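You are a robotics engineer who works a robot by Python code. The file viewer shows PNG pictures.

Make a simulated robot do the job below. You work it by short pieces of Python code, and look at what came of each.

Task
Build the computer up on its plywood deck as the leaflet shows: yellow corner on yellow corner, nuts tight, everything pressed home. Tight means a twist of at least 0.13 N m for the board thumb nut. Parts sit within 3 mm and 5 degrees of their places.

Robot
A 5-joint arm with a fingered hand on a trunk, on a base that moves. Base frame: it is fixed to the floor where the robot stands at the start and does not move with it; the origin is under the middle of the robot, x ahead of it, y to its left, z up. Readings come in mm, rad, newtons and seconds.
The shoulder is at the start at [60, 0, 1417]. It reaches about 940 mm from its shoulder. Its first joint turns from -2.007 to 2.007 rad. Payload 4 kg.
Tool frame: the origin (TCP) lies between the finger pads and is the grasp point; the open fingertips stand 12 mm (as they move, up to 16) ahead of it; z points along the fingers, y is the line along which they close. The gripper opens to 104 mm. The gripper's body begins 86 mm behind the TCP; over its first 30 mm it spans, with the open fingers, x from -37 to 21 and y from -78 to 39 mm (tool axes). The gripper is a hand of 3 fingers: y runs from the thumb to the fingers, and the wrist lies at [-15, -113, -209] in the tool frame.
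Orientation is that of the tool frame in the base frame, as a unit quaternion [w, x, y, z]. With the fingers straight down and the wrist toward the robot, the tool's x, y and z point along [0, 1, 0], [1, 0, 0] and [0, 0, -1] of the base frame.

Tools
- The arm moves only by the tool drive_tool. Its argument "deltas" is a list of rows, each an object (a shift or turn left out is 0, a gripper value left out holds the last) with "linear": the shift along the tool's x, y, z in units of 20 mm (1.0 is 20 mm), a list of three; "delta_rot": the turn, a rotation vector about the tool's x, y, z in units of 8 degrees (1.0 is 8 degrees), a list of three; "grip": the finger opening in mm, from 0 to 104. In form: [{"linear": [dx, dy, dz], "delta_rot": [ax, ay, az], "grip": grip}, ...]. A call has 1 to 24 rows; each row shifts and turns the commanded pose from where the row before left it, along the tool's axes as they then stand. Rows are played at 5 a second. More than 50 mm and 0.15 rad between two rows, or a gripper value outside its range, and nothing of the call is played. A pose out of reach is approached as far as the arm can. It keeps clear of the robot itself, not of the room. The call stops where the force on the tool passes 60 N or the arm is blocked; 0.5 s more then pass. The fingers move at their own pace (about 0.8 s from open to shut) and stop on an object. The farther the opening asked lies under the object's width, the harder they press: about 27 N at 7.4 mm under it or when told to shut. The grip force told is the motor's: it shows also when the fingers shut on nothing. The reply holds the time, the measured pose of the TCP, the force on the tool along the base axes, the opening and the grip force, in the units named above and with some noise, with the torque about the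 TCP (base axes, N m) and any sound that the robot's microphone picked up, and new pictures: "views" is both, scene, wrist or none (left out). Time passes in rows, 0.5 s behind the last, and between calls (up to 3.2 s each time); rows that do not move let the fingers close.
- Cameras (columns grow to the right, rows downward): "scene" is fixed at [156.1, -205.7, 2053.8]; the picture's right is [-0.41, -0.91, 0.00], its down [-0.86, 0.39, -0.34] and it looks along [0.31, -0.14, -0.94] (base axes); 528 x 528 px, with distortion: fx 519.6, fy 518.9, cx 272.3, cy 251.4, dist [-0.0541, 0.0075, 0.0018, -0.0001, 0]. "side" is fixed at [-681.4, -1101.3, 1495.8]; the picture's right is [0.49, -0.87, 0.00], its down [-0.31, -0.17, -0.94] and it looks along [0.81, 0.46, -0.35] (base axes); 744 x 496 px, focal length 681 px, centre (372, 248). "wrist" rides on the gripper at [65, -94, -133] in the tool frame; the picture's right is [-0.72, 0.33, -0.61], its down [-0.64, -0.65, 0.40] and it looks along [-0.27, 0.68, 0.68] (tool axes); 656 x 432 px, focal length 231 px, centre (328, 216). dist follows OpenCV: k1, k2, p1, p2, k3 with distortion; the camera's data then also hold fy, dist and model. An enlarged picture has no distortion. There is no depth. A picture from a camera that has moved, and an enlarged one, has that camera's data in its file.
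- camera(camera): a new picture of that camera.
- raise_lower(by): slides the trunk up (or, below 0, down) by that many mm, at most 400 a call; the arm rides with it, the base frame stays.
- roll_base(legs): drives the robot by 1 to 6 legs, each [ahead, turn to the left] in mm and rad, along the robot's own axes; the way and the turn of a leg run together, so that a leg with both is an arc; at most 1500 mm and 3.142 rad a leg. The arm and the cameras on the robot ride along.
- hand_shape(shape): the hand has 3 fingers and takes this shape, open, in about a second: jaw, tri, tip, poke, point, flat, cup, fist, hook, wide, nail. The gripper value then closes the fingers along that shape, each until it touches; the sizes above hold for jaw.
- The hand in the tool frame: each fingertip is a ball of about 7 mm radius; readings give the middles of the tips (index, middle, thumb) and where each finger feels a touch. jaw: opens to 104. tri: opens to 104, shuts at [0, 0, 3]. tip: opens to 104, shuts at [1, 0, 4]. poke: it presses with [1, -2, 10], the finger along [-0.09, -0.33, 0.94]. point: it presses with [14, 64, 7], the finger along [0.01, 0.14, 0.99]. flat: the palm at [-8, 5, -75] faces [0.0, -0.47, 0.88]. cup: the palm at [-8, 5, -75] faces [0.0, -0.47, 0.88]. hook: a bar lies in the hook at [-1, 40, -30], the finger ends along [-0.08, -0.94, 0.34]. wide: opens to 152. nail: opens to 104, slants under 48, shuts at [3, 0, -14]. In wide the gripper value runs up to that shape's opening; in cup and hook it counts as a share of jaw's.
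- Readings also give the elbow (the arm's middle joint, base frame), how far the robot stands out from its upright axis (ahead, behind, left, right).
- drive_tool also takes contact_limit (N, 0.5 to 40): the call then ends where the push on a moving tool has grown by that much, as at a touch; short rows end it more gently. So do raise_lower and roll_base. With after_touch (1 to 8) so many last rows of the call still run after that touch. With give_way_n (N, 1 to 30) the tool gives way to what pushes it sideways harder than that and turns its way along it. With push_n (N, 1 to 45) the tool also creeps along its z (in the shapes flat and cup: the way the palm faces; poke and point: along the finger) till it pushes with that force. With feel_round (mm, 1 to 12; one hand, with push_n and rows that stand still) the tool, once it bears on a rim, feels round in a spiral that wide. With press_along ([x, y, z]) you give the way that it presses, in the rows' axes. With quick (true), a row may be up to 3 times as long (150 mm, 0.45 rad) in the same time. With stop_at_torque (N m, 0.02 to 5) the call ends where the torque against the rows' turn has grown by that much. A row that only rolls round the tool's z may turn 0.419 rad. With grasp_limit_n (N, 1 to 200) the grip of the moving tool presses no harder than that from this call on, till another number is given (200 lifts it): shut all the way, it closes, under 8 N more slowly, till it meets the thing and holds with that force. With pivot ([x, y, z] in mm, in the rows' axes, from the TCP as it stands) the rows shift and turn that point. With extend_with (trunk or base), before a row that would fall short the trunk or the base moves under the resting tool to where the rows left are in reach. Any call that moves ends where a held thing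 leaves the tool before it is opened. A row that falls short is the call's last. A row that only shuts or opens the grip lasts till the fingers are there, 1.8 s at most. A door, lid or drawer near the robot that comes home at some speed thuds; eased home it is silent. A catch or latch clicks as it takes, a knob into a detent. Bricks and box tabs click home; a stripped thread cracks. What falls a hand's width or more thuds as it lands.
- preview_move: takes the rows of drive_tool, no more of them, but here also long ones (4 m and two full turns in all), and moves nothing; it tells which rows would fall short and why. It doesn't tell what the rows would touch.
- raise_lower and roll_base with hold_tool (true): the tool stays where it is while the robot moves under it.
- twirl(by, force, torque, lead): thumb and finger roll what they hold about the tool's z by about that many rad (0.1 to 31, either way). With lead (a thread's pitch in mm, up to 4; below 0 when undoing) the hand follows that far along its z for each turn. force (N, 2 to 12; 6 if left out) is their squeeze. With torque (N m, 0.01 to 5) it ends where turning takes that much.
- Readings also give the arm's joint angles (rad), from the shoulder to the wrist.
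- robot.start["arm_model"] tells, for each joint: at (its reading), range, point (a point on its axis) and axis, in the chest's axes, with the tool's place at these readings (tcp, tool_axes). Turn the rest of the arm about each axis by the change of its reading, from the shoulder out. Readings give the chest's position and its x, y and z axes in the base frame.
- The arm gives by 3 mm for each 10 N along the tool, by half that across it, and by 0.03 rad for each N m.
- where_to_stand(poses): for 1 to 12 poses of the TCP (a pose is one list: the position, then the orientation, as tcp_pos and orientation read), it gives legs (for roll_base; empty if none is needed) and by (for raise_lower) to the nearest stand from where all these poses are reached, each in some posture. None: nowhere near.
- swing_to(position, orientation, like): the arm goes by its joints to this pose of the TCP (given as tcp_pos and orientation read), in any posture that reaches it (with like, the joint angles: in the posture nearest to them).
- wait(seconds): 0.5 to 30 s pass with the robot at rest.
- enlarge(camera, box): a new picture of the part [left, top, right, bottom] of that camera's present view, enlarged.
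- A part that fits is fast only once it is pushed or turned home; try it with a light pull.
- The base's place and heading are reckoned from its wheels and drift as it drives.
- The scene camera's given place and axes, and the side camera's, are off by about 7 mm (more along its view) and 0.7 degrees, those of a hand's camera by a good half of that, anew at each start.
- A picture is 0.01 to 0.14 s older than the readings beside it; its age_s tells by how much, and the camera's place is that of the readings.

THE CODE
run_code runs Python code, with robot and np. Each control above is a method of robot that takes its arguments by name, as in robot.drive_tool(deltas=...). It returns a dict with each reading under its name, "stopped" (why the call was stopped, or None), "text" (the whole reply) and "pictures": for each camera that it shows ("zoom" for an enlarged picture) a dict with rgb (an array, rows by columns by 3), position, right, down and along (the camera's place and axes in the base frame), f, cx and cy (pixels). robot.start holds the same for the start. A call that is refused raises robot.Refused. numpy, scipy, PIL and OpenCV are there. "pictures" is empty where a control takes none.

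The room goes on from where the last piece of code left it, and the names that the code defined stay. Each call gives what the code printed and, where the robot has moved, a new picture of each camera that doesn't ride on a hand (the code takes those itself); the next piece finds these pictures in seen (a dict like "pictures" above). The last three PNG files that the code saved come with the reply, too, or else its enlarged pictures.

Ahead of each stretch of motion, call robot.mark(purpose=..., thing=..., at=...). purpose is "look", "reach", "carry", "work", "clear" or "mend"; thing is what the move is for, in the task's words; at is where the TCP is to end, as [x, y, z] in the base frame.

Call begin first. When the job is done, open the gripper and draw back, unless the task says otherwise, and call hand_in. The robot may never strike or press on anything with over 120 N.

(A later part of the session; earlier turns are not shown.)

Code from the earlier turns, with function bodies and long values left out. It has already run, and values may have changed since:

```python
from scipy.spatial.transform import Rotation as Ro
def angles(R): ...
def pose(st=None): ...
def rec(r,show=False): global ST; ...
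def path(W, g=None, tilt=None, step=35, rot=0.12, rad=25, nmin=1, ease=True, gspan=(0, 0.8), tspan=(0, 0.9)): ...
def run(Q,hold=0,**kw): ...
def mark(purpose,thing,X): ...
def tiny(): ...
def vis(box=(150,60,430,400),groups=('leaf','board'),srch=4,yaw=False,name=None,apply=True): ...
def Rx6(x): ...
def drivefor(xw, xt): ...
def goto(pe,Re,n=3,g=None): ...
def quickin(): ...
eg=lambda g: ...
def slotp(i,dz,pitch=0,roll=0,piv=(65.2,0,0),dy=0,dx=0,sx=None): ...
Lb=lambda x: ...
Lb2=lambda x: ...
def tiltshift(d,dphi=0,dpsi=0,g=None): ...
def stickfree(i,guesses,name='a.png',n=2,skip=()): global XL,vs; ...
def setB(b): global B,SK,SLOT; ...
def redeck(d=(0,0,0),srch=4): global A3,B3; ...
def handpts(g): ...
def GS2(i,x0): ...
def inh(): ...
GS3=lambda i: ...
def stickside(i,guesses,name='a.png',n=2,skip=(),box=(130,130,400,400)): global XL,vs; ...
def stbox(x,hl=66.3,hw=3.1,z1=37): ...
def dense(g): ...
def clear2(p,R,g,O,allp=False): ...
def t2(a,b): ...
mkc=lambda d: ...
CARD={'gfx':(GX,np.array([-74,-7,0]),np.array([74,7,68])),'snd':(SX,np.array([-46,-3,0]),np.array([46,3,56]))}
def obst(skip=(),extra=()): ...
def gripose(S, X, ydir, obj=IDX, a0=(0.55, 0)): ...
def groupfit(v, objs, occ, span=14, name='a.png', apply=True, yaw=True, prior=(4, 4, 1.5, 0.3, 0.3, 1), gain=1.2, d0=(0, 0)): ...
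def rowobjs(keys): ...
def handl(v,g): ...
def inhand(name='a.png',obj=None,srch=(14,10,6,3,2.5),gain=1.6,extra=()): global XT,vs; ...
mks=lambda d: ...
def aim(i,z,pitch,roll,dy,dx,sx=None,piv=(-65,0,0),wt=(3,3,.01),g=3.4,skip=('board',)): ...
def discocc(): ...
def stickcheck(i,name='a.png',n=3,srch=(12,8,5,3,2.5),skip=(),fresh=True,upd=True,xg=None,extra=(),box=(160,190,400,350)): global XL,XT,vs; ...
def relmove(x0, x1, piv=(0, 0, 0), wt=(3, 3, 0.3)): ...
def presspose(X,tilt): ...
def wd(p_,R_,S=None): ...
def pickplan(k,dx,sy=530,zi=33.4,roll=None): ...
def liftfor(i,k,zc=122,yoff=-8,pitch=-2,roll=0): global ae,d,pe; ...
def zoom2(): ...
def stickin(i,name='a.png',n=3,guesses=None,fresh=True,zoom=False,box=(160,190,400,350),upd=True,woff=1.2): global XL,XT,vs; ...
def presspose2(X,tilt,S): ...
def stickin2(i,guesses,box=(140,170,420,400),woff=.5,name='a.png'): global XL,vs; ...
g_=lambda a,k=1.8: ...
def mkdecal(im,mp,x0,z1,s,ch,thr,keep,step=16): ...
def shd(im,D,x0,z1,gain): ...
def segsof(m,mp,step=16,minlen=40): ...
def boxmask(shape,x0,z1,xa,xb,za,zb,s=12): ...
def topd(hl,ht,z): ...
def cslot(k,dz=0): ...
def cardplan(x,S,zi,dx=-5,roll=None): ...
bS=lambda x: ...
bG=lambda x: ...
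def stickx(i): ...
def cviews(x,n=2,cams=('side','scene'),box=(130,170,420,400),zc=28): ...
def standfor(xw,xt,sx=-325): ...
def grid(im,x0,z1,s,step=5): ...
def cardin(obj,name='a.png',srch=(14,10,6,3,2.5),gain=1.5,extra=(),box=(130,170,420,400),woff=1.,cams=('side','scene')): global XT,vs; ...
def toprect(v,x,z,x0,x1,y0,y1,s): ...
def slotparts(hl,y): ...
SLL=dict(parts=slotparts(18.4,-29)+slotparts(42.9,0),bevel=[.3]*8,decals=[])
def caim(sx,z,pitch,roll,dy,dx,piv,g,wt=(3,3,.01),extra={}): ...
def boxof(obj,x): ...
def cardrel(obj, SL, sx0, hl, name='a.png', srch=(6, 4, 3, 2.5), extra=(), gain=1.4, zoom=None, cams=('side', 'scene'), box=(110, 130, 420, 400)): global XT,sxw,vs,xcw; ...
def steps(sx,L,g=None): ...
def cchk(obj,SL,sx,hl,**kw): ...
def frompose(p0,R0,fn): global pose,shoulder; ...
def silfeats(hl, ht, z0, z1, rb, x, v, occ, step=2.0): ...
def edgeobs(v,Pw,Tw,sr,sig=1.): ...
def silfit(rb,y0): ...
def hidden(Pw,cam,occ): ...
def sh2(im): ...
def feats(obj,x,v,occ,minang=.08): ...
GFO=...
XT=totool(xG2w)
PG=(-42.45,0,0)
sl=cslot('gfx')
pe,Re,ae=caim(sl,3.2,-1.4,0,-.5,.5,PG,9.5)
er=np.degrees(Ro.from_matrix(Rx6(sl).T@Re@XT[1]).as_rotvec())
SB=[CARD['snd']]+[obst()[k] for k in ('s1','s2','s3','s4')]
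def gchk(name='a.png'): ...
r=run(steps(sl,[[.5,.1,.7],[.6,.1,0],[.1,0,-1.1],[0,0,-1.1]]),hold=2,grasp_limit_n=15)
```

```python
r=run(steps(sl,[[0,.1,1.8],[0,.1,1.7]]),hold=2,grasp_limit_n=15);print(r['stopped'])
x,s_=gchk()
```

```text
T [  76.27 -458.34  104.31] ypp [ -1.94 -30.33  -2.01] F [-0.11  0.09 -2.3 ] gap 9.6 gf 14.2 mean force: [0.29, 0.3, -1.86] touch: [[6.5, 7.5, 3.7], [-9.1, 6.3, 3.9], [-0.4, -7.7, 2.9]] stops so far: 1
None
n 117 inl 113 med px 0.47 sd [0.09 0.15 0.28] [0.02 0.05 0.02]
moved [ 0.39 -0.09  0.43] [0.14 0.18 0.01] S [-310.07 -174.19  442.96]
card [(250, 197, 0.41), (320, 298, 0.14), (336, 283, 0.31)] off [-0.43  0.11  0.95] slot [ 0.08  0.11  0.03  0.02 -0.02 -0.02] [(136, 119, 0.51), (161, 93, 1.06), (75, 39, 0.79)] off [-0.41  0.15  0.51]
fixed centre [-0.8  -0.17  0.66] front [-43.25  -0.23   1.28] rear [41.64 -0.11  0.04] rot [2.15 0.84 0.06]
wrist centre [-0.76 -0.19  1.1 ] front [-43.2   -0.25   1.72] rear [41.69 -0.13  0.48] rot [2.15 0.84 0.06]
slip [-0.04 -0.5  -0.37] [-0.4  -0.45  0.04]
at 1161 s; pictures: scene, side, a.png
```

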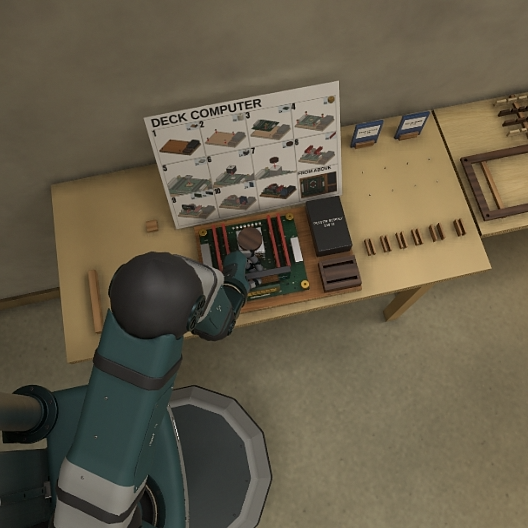

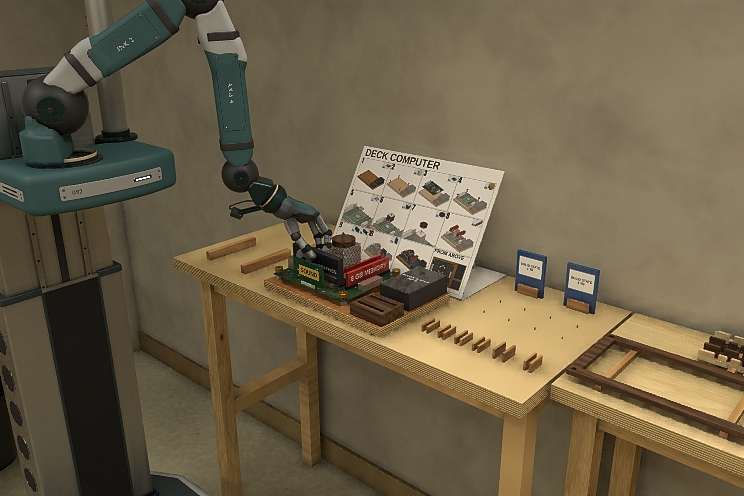

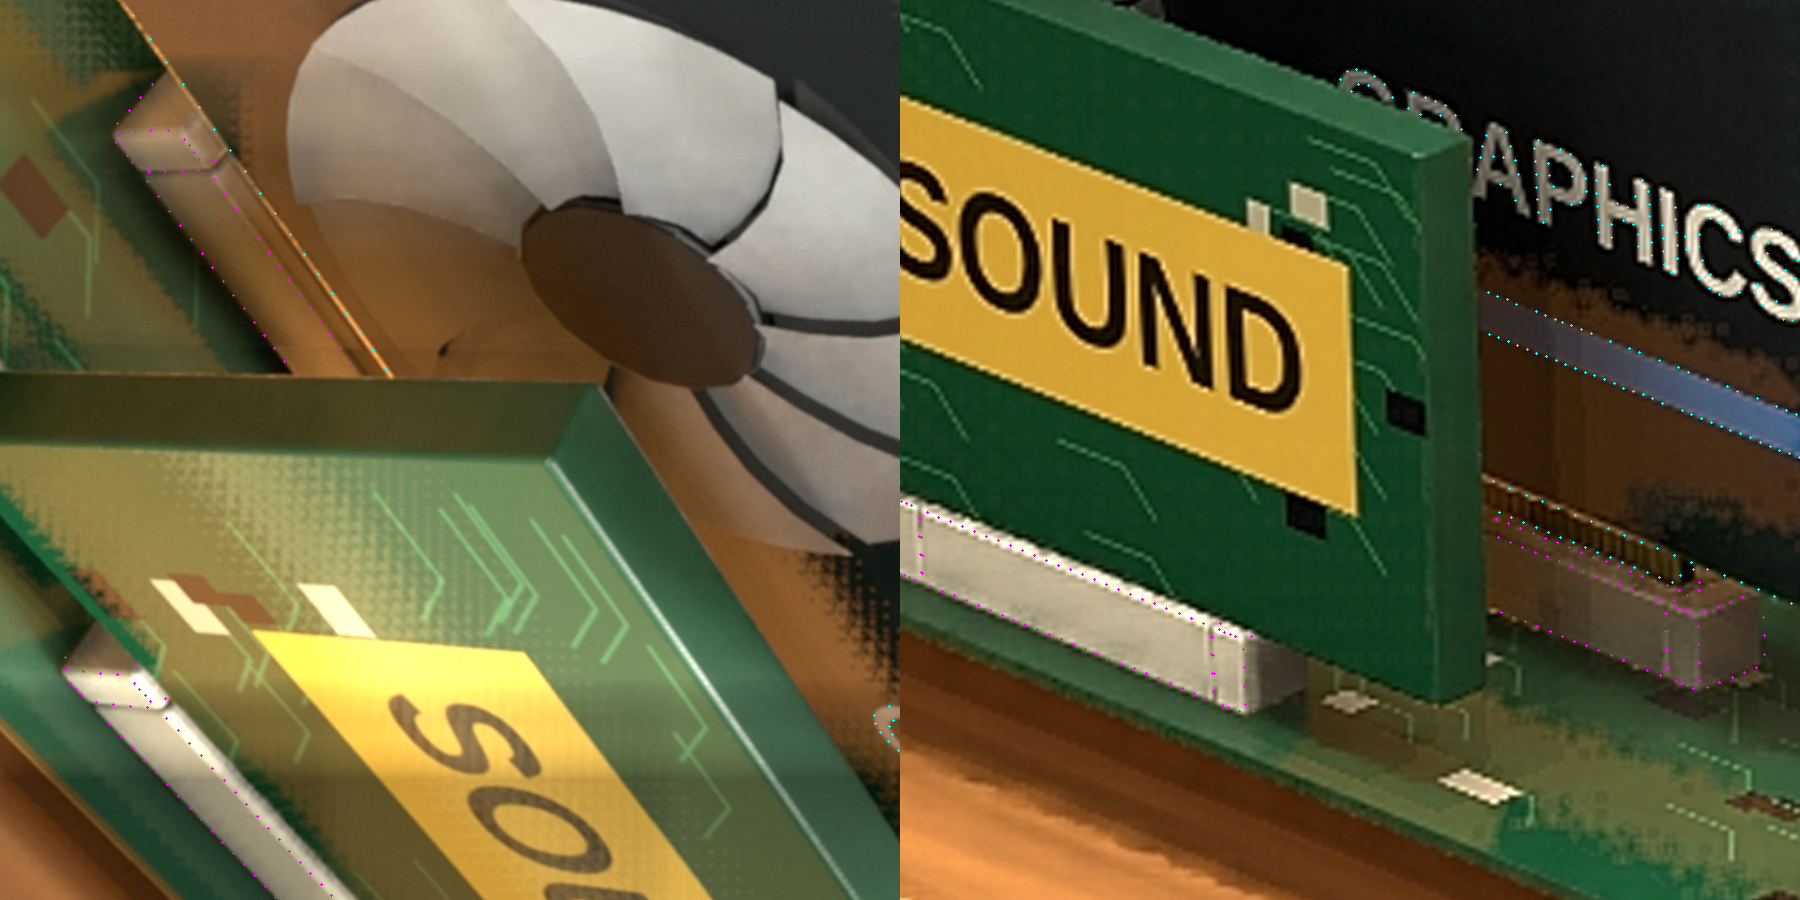

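```python
r=run(steps(sl,[[.95,.1,0]]),hold=2,grasp_limit_n=15);print(r['stopped'])
x,s_=gchk()
```

```text
T [  76.6  -458.54  104.75] ypp [ -1.86 -30.41  -1.97] F [ 0.26  0.71 -1.4 ] gap 9.5 gf 15.0 mean force: [0.14, 0.14, -1.32] touch: [[6.4, 7.0, 4.6], [-10.9, 7.1, 4.3], [0.4, -8.4, 2.0]] stops so far: 1
None
n 116 inl 112 med px 0.45 sd [0.08 0.15 0.3 ] [0.02 0.05 0.02]
moved [ 0.43 -0.98  0.49] [ 0.12  0.15 -0.06] S [-309.73 -175.15  443.45]
card [(254, 218, 0.32), (350, 334, 0.26), (318, 277, 0.31)] off [-0.22 -0.25  0.75] slot [ 0.05  0.29  0.04  0.01 -0.01  0.01] [(120, 107, 0.42), (180, 98, 0.91), (104, 71, 0.34)] off [-0.36 -0.08  0.39]
fixed centre [ 1.38 -0.4   1.27] front [-41.05  -1.65   1.25] rear [43.82  0.85  1.3 ] rot [ 1.53 -0.01  1.69]
wrist centre [ 1.55 -0.25  1.63] front [-40.88  -1.5    1.61] rear [43.98  1.    1.65] rot [ 1.53 -0.01  1.69]
slip [-0.42 -1.2  -0.1 ] [-1.07 -0.14  1.56]
at 1162 s; pictures: scene, side, a.png
```

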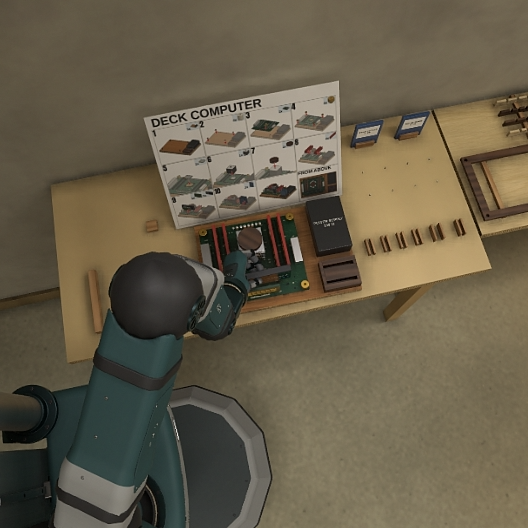

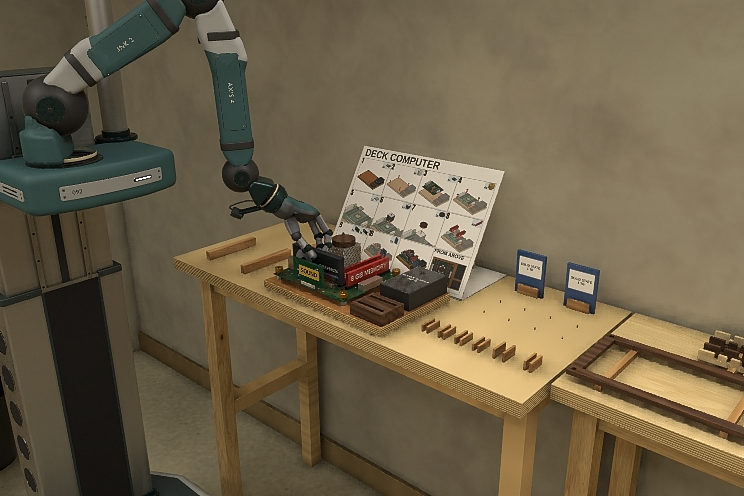

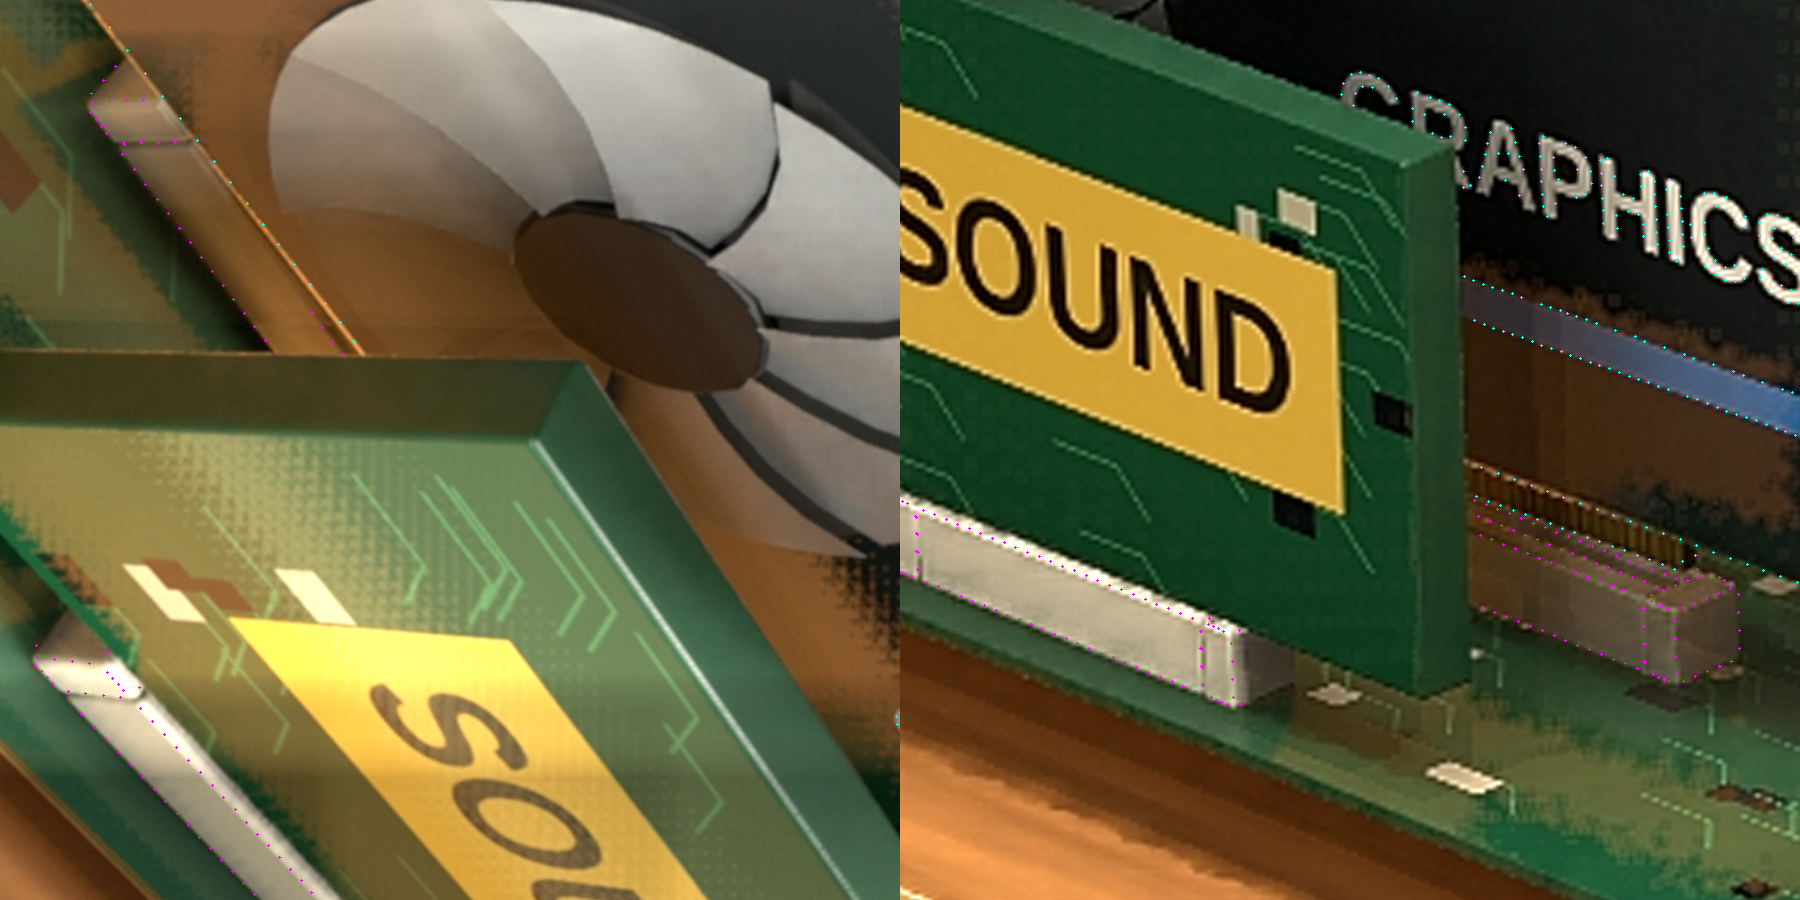

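```python
x0=x.copy();s0=s_.copy()
for pt_,rl in ((0,1.5),(1,1.5),(1.5,1.5),(1.5,2.5),(1,2.5),(-1,2.5)):
    x1=slotp(0,2.2,pt_,rl,piv=(0,0,0),dy=0,dx=.1,sx=s0);pe,Re,ae,er=relmove(x0,x1,wt=(3,3,.01));print(pt_,rl,(pe-pose()[0]).round(2),np.degrees(ae-angles(pose()[1])[1:]).round(2),er.round(2))
tiny()
```

```text
0 1.5 [0.46 1.29 0.93] [-0.02  0.03] [0.   0.   1.84]
1 1.5 [0.47 0.21 0.96] [1.01 0.05] [0.   0.   0.88]
1.5 1.5 [ 0.47 -0.33  0.96] [1.52 0.08] [0.   0.   0.39]
1.5 2.5 [-0.58 -0.31  0.93] [ 1.58 -0.91] [-0.   -0.   -0.22]
1 2.5 [-0.58  0.23  0.93] [ 1.05 -0.94] [0.   0.   0.26]
-1 2.5 [-0.59  2.39  0.85] [-1.03 -0.96] [0.   0.   2.17]
at 1162 s; pictures: t.png
```

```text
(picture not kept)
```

```python
x1=slotp(0,2.1,1.3,2.0,piv=(0,0,0),dy=0,dx=-.1,sx=s0);pe,Re,ae,er=relmove(x0,x1,wt=(3,3,.01))
mark('mend','graphics card',pe)
r=run(goto(pe,Re,2),hold=2,grasp_limit_n=15);print(r['stopped'])
x,s_=gchk()
```

```text
T [  77.43 -460.09  106.47] ypp [ -3.36 -28.94  -2.28] F [ 0.9   0.05 -2.5 ] gap 9.5 gf 15.3 mean force: [0.25, -0.41, -1.95] touch: [[6.5, 6.6, 3.6], [-11.0, 7.9, 3.6], [-1.6, -7.8, 2.8]] stops so far: 1
None
n 119 inl 116 med px 0.44 sd [0.09 0.15 0.31] [0.02 0.05 0.02]
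moved [-1.14  0.75 -1.  ] [ 0.18  0.15 -0.07] S [-310.87 -174.4   442.45]
card [(228, 189, 0.33), (314, 298, 0.12), (314, 286, 0.31)] off [-0.4  -0.01  0.89] slot [ 0.15  0.2  -0.04  0.01 -0.01  0.06] [(132, 116, 0.42), (153, 99, 0.67), (74, 43, 0.6)] off [-0.42 -0.05  0.4 ]
fixed centre [ 0.48 -0.52  1.51] front [-41.96  -0.82   1.9 ] rear [42.93 -0.22  1.13] rot [2.16 0.53 0.4 ]
wrist centre [ 0.44 -0.5   2.  ] front [-42.01  -0.8    2.39] rear [42.89 -0.2   1.61] rot [2.16 0.53 0.4 ]
slip [ 0.19 -0.62  0.1 ] [-0.51 -0.9   0.2 ]
at 1163 s; pictures: scene, side, a.png
```

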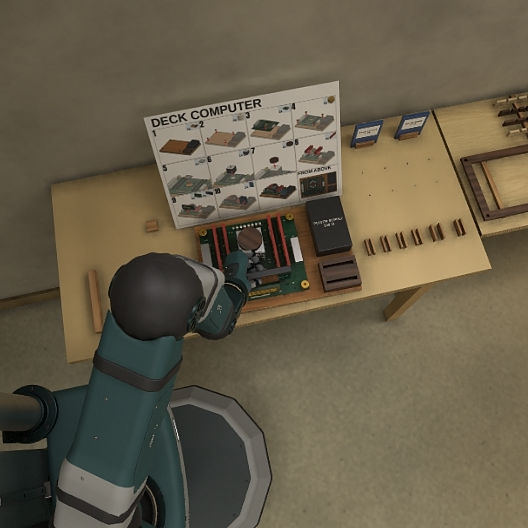

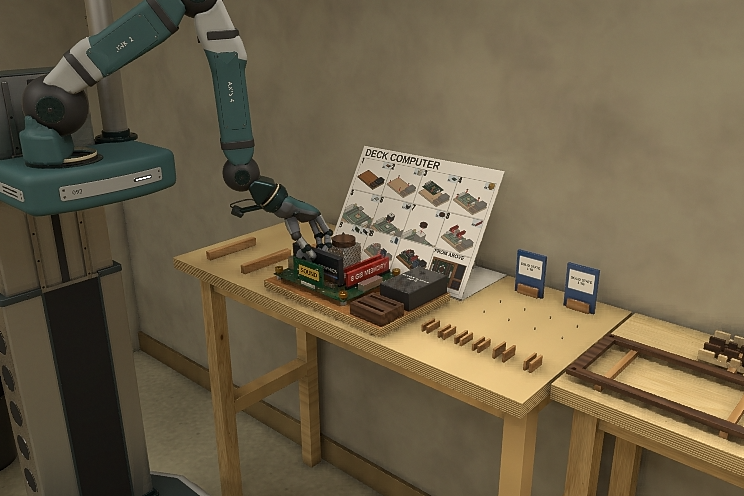

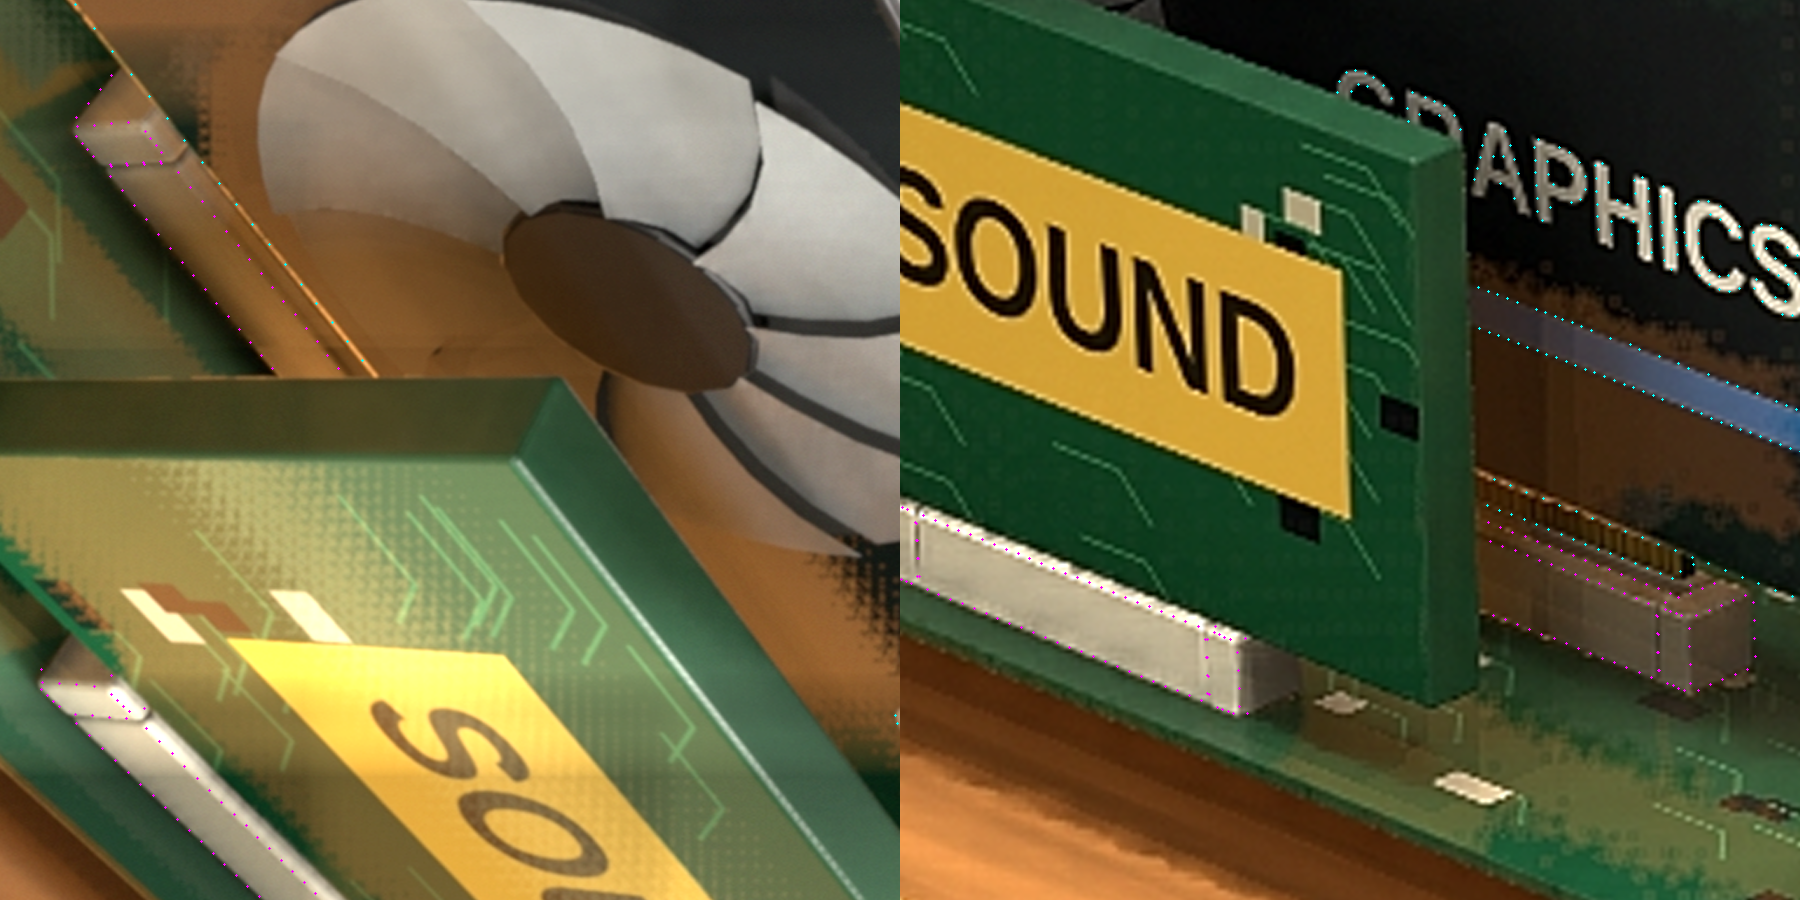

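```python
r=run(steps(sl,[[-.5,.4,-.3],[0,.1,-.7]]),hold=2,grasp_limit_n=15);print(r['stopped'])
x,s_=gchk()
```

```text
T [  76.97 -459.13  104.72] ypp [ -3.38 -28.9   -2.37] F [ 0.46  0.72 -1.1 ] gap 9.6 gf 15.1 mean force: [0.05, -0.05, -0.18] touch: [[6.0, 7.8, 3.6], [-12.4, 8.2, 4.0], [-0.5, -7.4, 3.5]] stops so far: 1
None
n 118 inl 115 med px 0.44 sd [0.08 0.14 0.31] [0.02 0.05 0.02]
moved [ 0.18  0.06 -0.11] [0.16 0.25 0.02] S [-310.69 -174.33  442.33]
card [(234, 195, 0.32), (332, 302, 0.12), (332, 280, 0.31)] off [-0.33  0.08  0.84] slot [ 0.07  0.27  0.05  0.02 -0.03 -0.05] [(138, 114, 0.6), (153, 94, 0.72), (78, 44, 0.89)] off [-0.26  0.05  0.44]
fixed centre [ 0.18 -0.14  0.83] front [-42.26   0.08   1.53] rear [42.62 -0.35  0.13] rot [ 1.6   0.94 -0.3 ]
wrist centre [ 0.15 -0.21  1.23] front [-42.29   0.     1.93] rear [42.59 -0.42  0.53] rot [ 1.6   0.94 -0.3 ]
slip [-0.57  0.14  0.23] [-0.2   0.79 -0.75]
at 1164 s; pictures: scene, side, a.png
```

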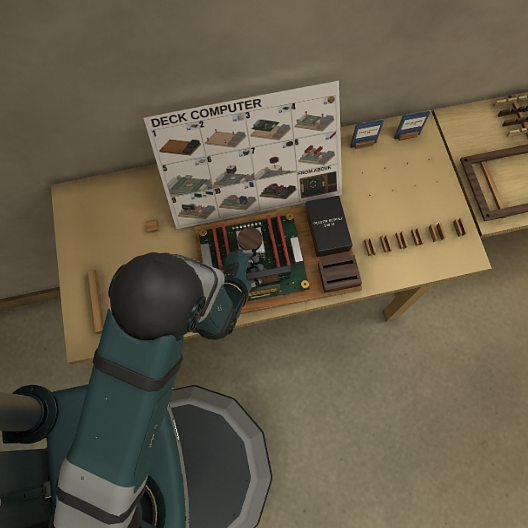

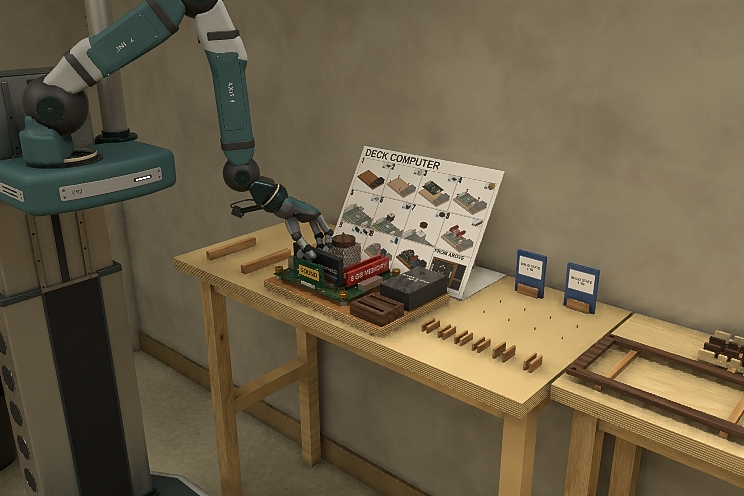

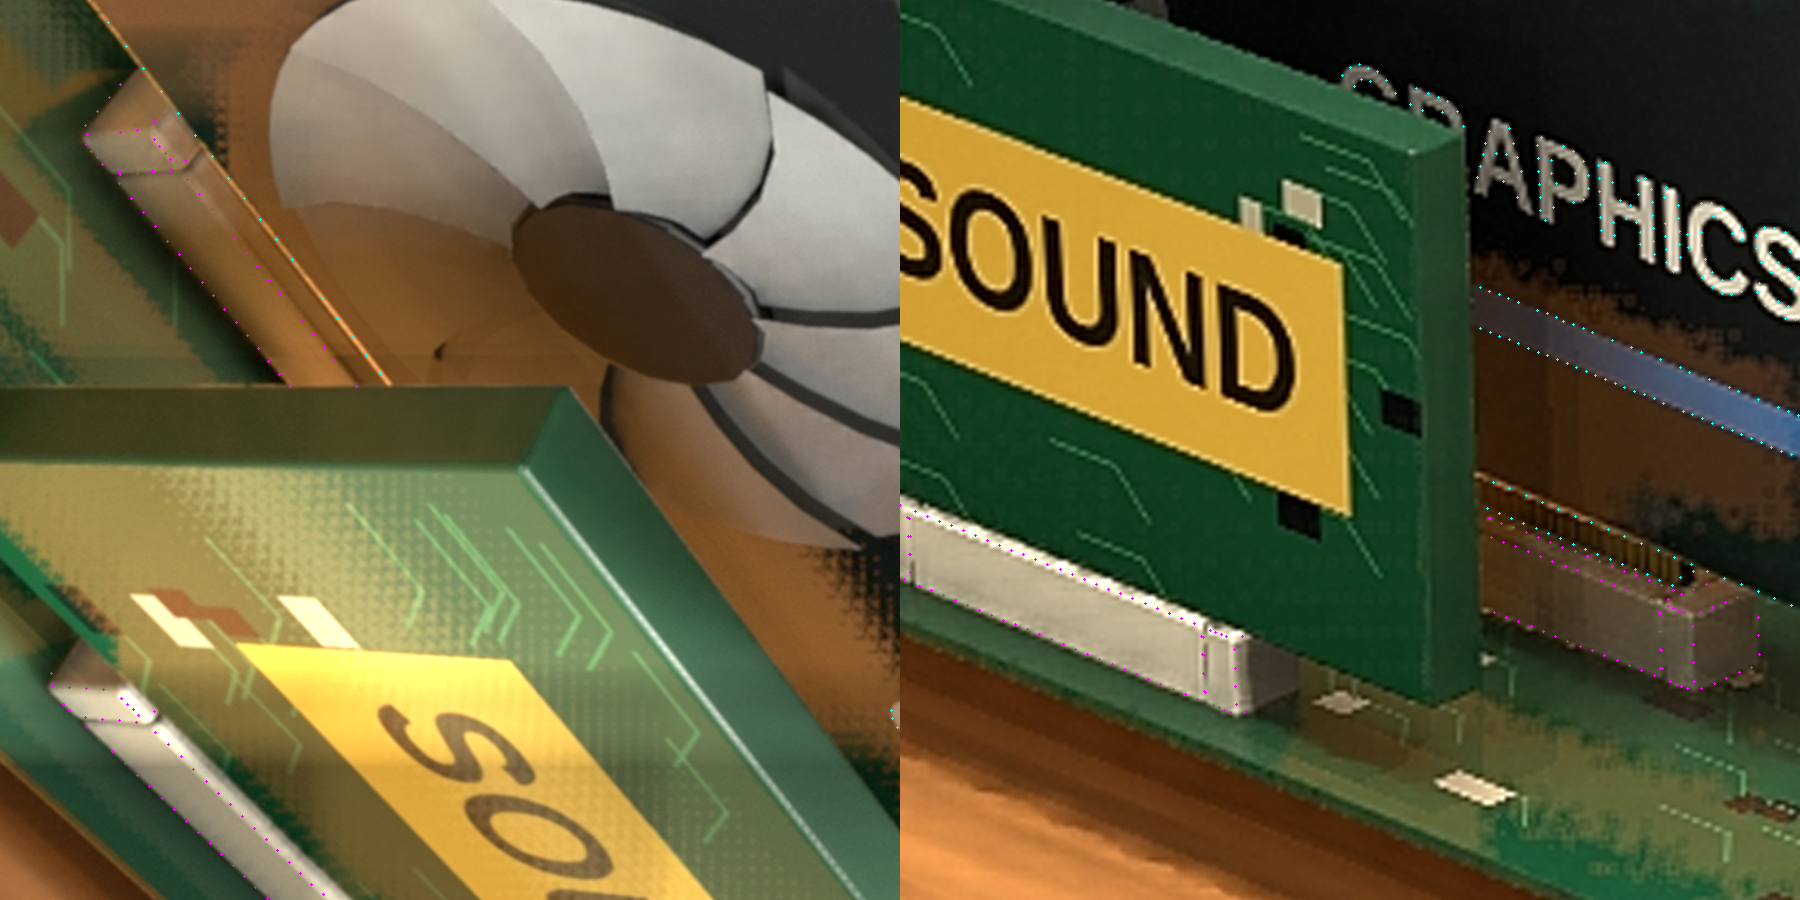

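```python
mark('work','graphics card',pose()[0]-[0,0,7.2])
r=run(steps(sl,[[-.35,0,-1.7]]*3),hold=2,grasp_limit_n=15);print(r['stopped'],[l for l in r['text'].split('\n') if 'heard' in l])
x,s_=gchk()
```

```text
T [  77.26 -457.98  100.65] ypp [ -3.26 -28.99  -2.52] F [-1.17 -0.66  5.7 ] gap 10.0 gf 15.2 mean force: [-0.29, -0.32, 5.53] touch: [[6.4, 6.7, 2.8], [-12.1, 8.0, 4.0], [-1.2, -7.8, 3.4]] stops so far: 1
None []
n 117 inl 113 med px 0.44 sd [0.09 0.15 0.27] [0.02 0.04 0.02]
moved [ 0.15 -0.37  1.16] [ 0.12  0.1  -0.06] S [-310.93 -174.49  443.6 ]
card [(217, 172, 0.43), (289, 277, 0.28), (335, 287, 0.32)] off [-0.4   0.02  0.85] slot [ 0.17  0.22 -0.04  0.01 -0.02  0.03] [(120, 112, 0.41), (139, 88, 0.68), (76, 40, 0.77)] off [-0.49 -0.01  0.36]
fixed centre [-0.36 -0.21 -1.35] front [-42.8   -0.21  -0.62] rear [42.09 -0.22 -2.08] rot [ 1.28  0.99 -0.02]
wrist centre [-0.39 -0.13 -0.85] front [-42.84  -0.12  -0.12] rear [42.05 -0.13 -1.59] rot [ 1.28  0.99 -0.02]
slip [-0.45 -0.19  0.53] [-0.25  0.49  0.21]
at 1165 s; pictures: scene, side, a.png
```

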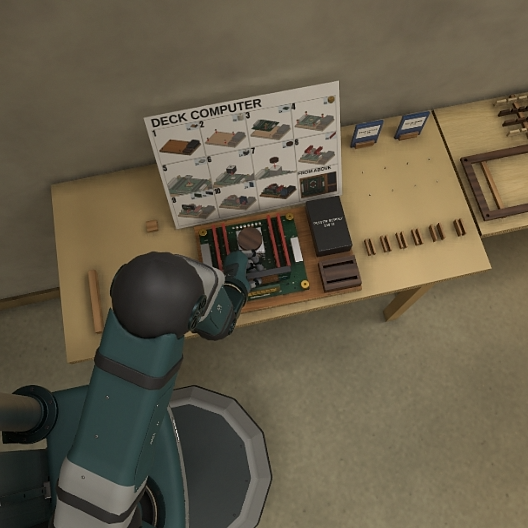

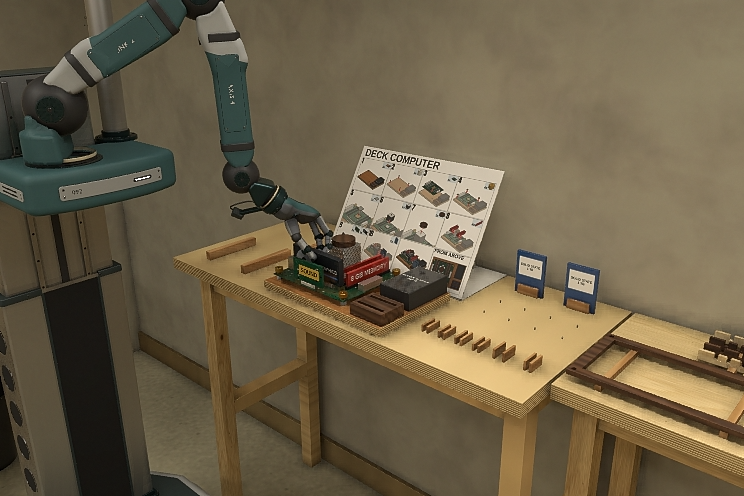

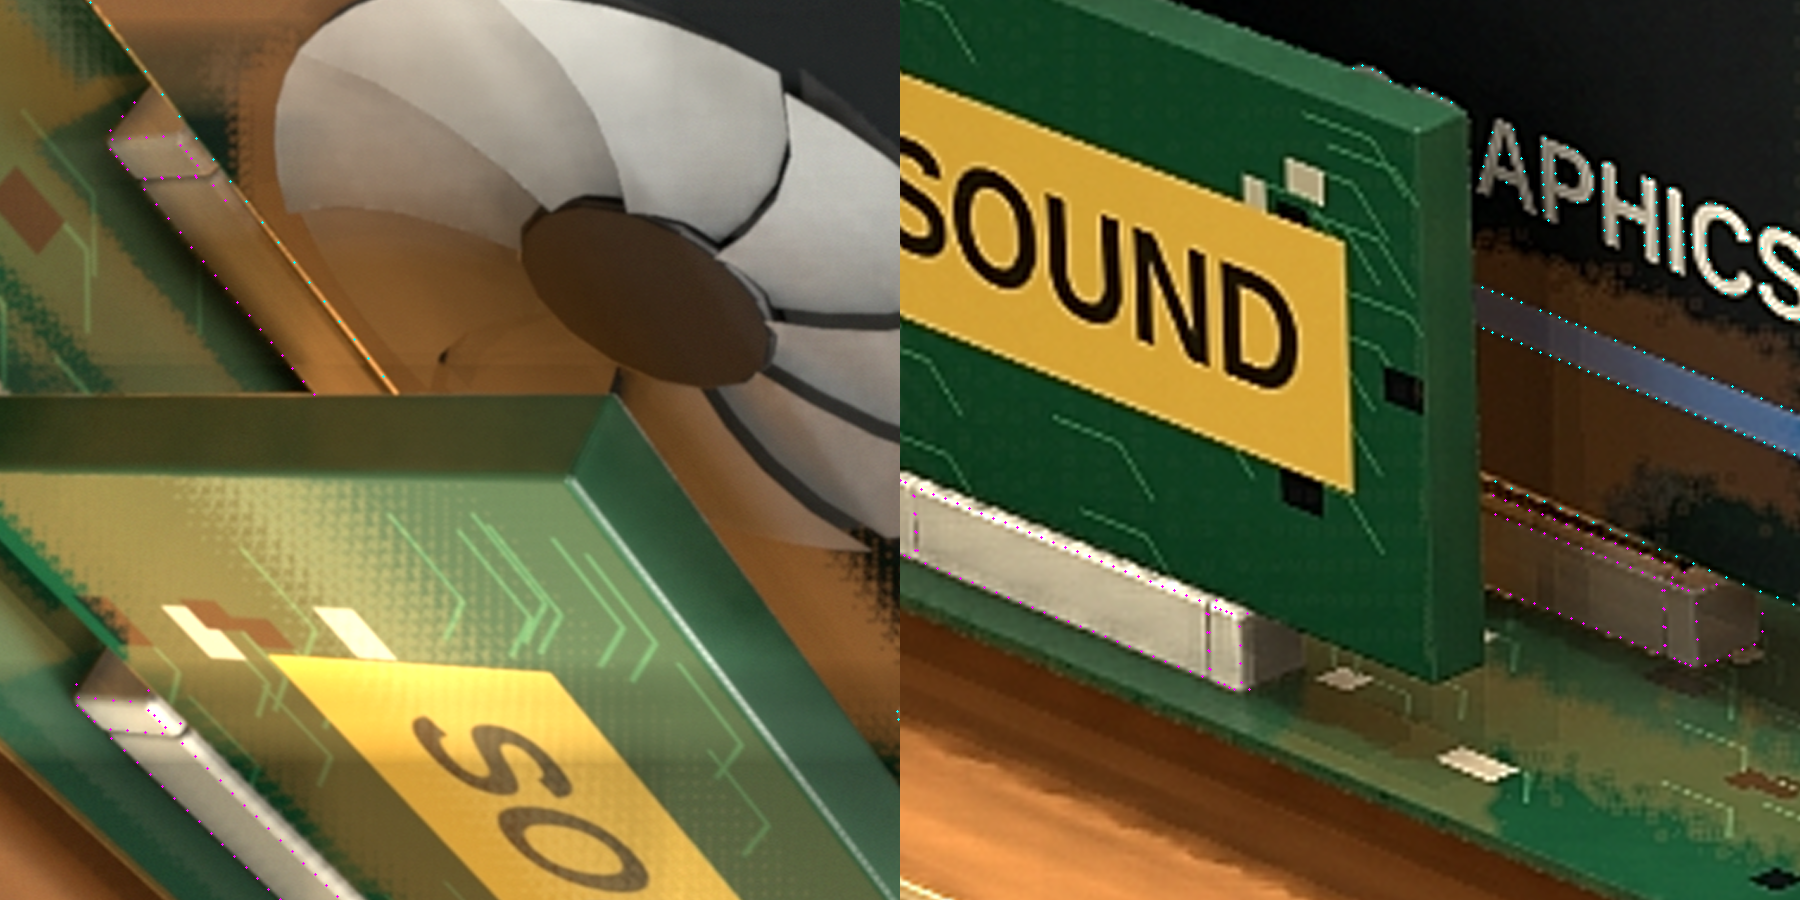

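```python
r=run(steps(sl,[[-.2,-.02,-1.7]]*6,g=[0]*6),hold=2,grasp_limit_n=20,contact_limit=17);print(r['stopped'],[l for l in r['text'].split('\n') if 'heard' in l])
x,s_=gchk()
```

```text
T [  78.69 -459.46   97.22] ypp [ -3.04 -29.53  -2.99] F [ 0.52 -4.18 18.4 ] gap 8.9 gf 20.1 mean force: [0.35, -3.77, 17.55] touch: [[6.2, 8.3, 3.8], [-12.3, 8.4, 4.2], [-3.5, -6.7, 3.1]] stops so far: 1
None []
n 115 inl 111 med px 0.46 sd [0.08 0.13 0.26] [0.02 0.04 0.02]
moved [-0.81  0.4   0.17] [ 0.1   0.09 -0.04] S [-310.69 -175.37  443.27]
card [(239, 185, 0.41), (301, 280, 0.13), (326, 270, 0.31)] off [-0.27 -0.44  0.46] slot [0.26 0.23 0.01 0.02 0.01 0.01] [(123, 108, 0.49), (110, 68, 0.6), (75, 44, 0.68)] off [-0.55 -0.01  0.31]
fixed centre [-0.8  -0.21 -3.87] front [-43.19  -0.21  -1.58] rear [41.59 -0.21 -6.15] rot [0.01 3.08 0.  ]
wrist centre [-0.38  0.09 -3.71] front [-42.77   0.09  -1.43] rear [42.01  0.09 -5.99] rot [0.01 3.08 0.  ]
slip [-0.69  1.3   1.55] [ 0.78  3.45 -0.18]
at 1167 s; pictures: scene, side, a.png
```

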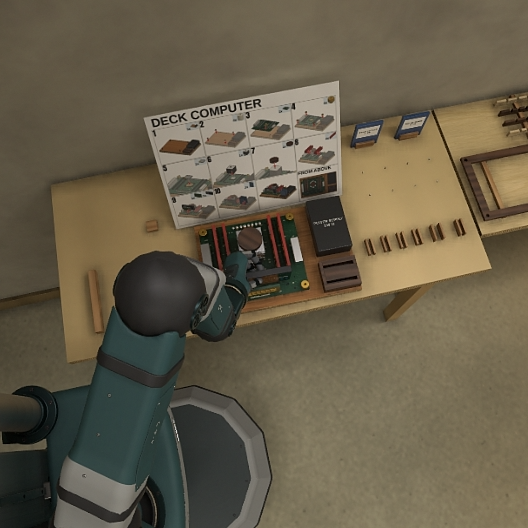

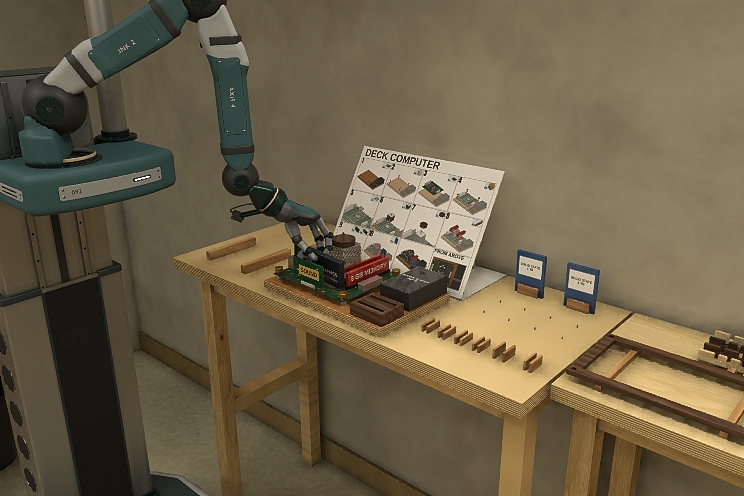

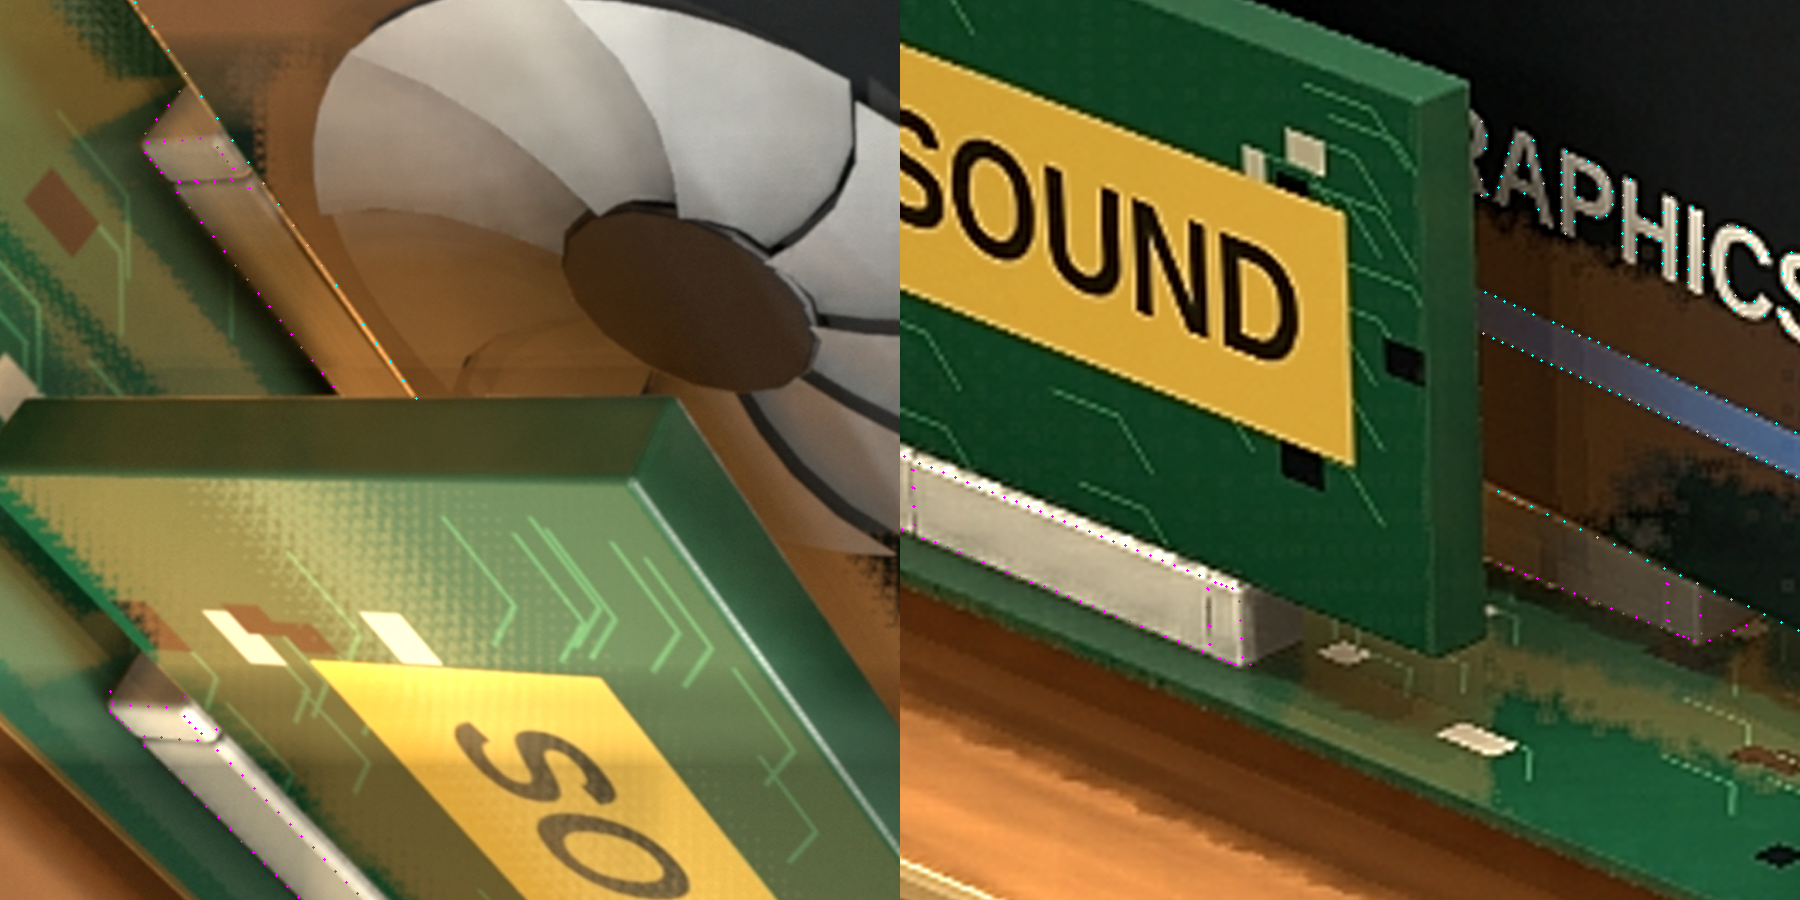

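```python
mark('mend','graphics card',pose()[0]+[0,0,3])
r=run(steps(sl,[[1.,.45,2.]]*5),hold=2,grasp_limit_n=20);print(r['stopped'],[l for l in r['text'].split('\n') if 'heard' in l])
x,s_=gchk()
```

```text
T [  77.88 -460.63  100.7 ] ypp [ -3.13 -29.27  -2.41] F [-0.96  5.06 -2.6 ] gap 9.1 gf 19.8 mean force: [-0.43, 5.01, -1.82] touch: [[7.2, 8.2, 3.9], [-11.2, 8.4, 4.2], [-0.6, -6.9, 2.8]] stops so far: 1
None []
n 115 inl 111 med px 0.43 sd [0.08 0.13 0.25] [0.02 0.04 0.02]
moved [ 0.97  0.22 -1.46] [ 0.1   0.12 -0.02] S [-309.82 -174.06  442.61]
card [(226, 196, 0.36), (299, 289, 0.14), (323, 287, 0.29)] off [-0.26 -0.17  0.53] slot [ 0.09  0.22  0.1   0.02  0.01 -0.03] [(123, 108, 0.41), (117, 70, 0.68), (75, 43, 0.53)] off [-0.38  0.04  0.26]
fixed centre [-0.85 -0.2  -3.66] front [-43.23  -0.19  -1.2 ] rear [41.53 -0.21 -6.11] rot [-1.02  3.32  0.02]
wrist centre [-0.65 -0.07 -3.39] front [-43.03  -0.06  -0.93] rear [41.73 -0.08 -5.84] rot [-1.02  3.32  0.02]
slip [-0.55  1.37 -1.48] [-0.39  0.34  0.09]
at 1168 s; pictures: scene, side, a.png
```

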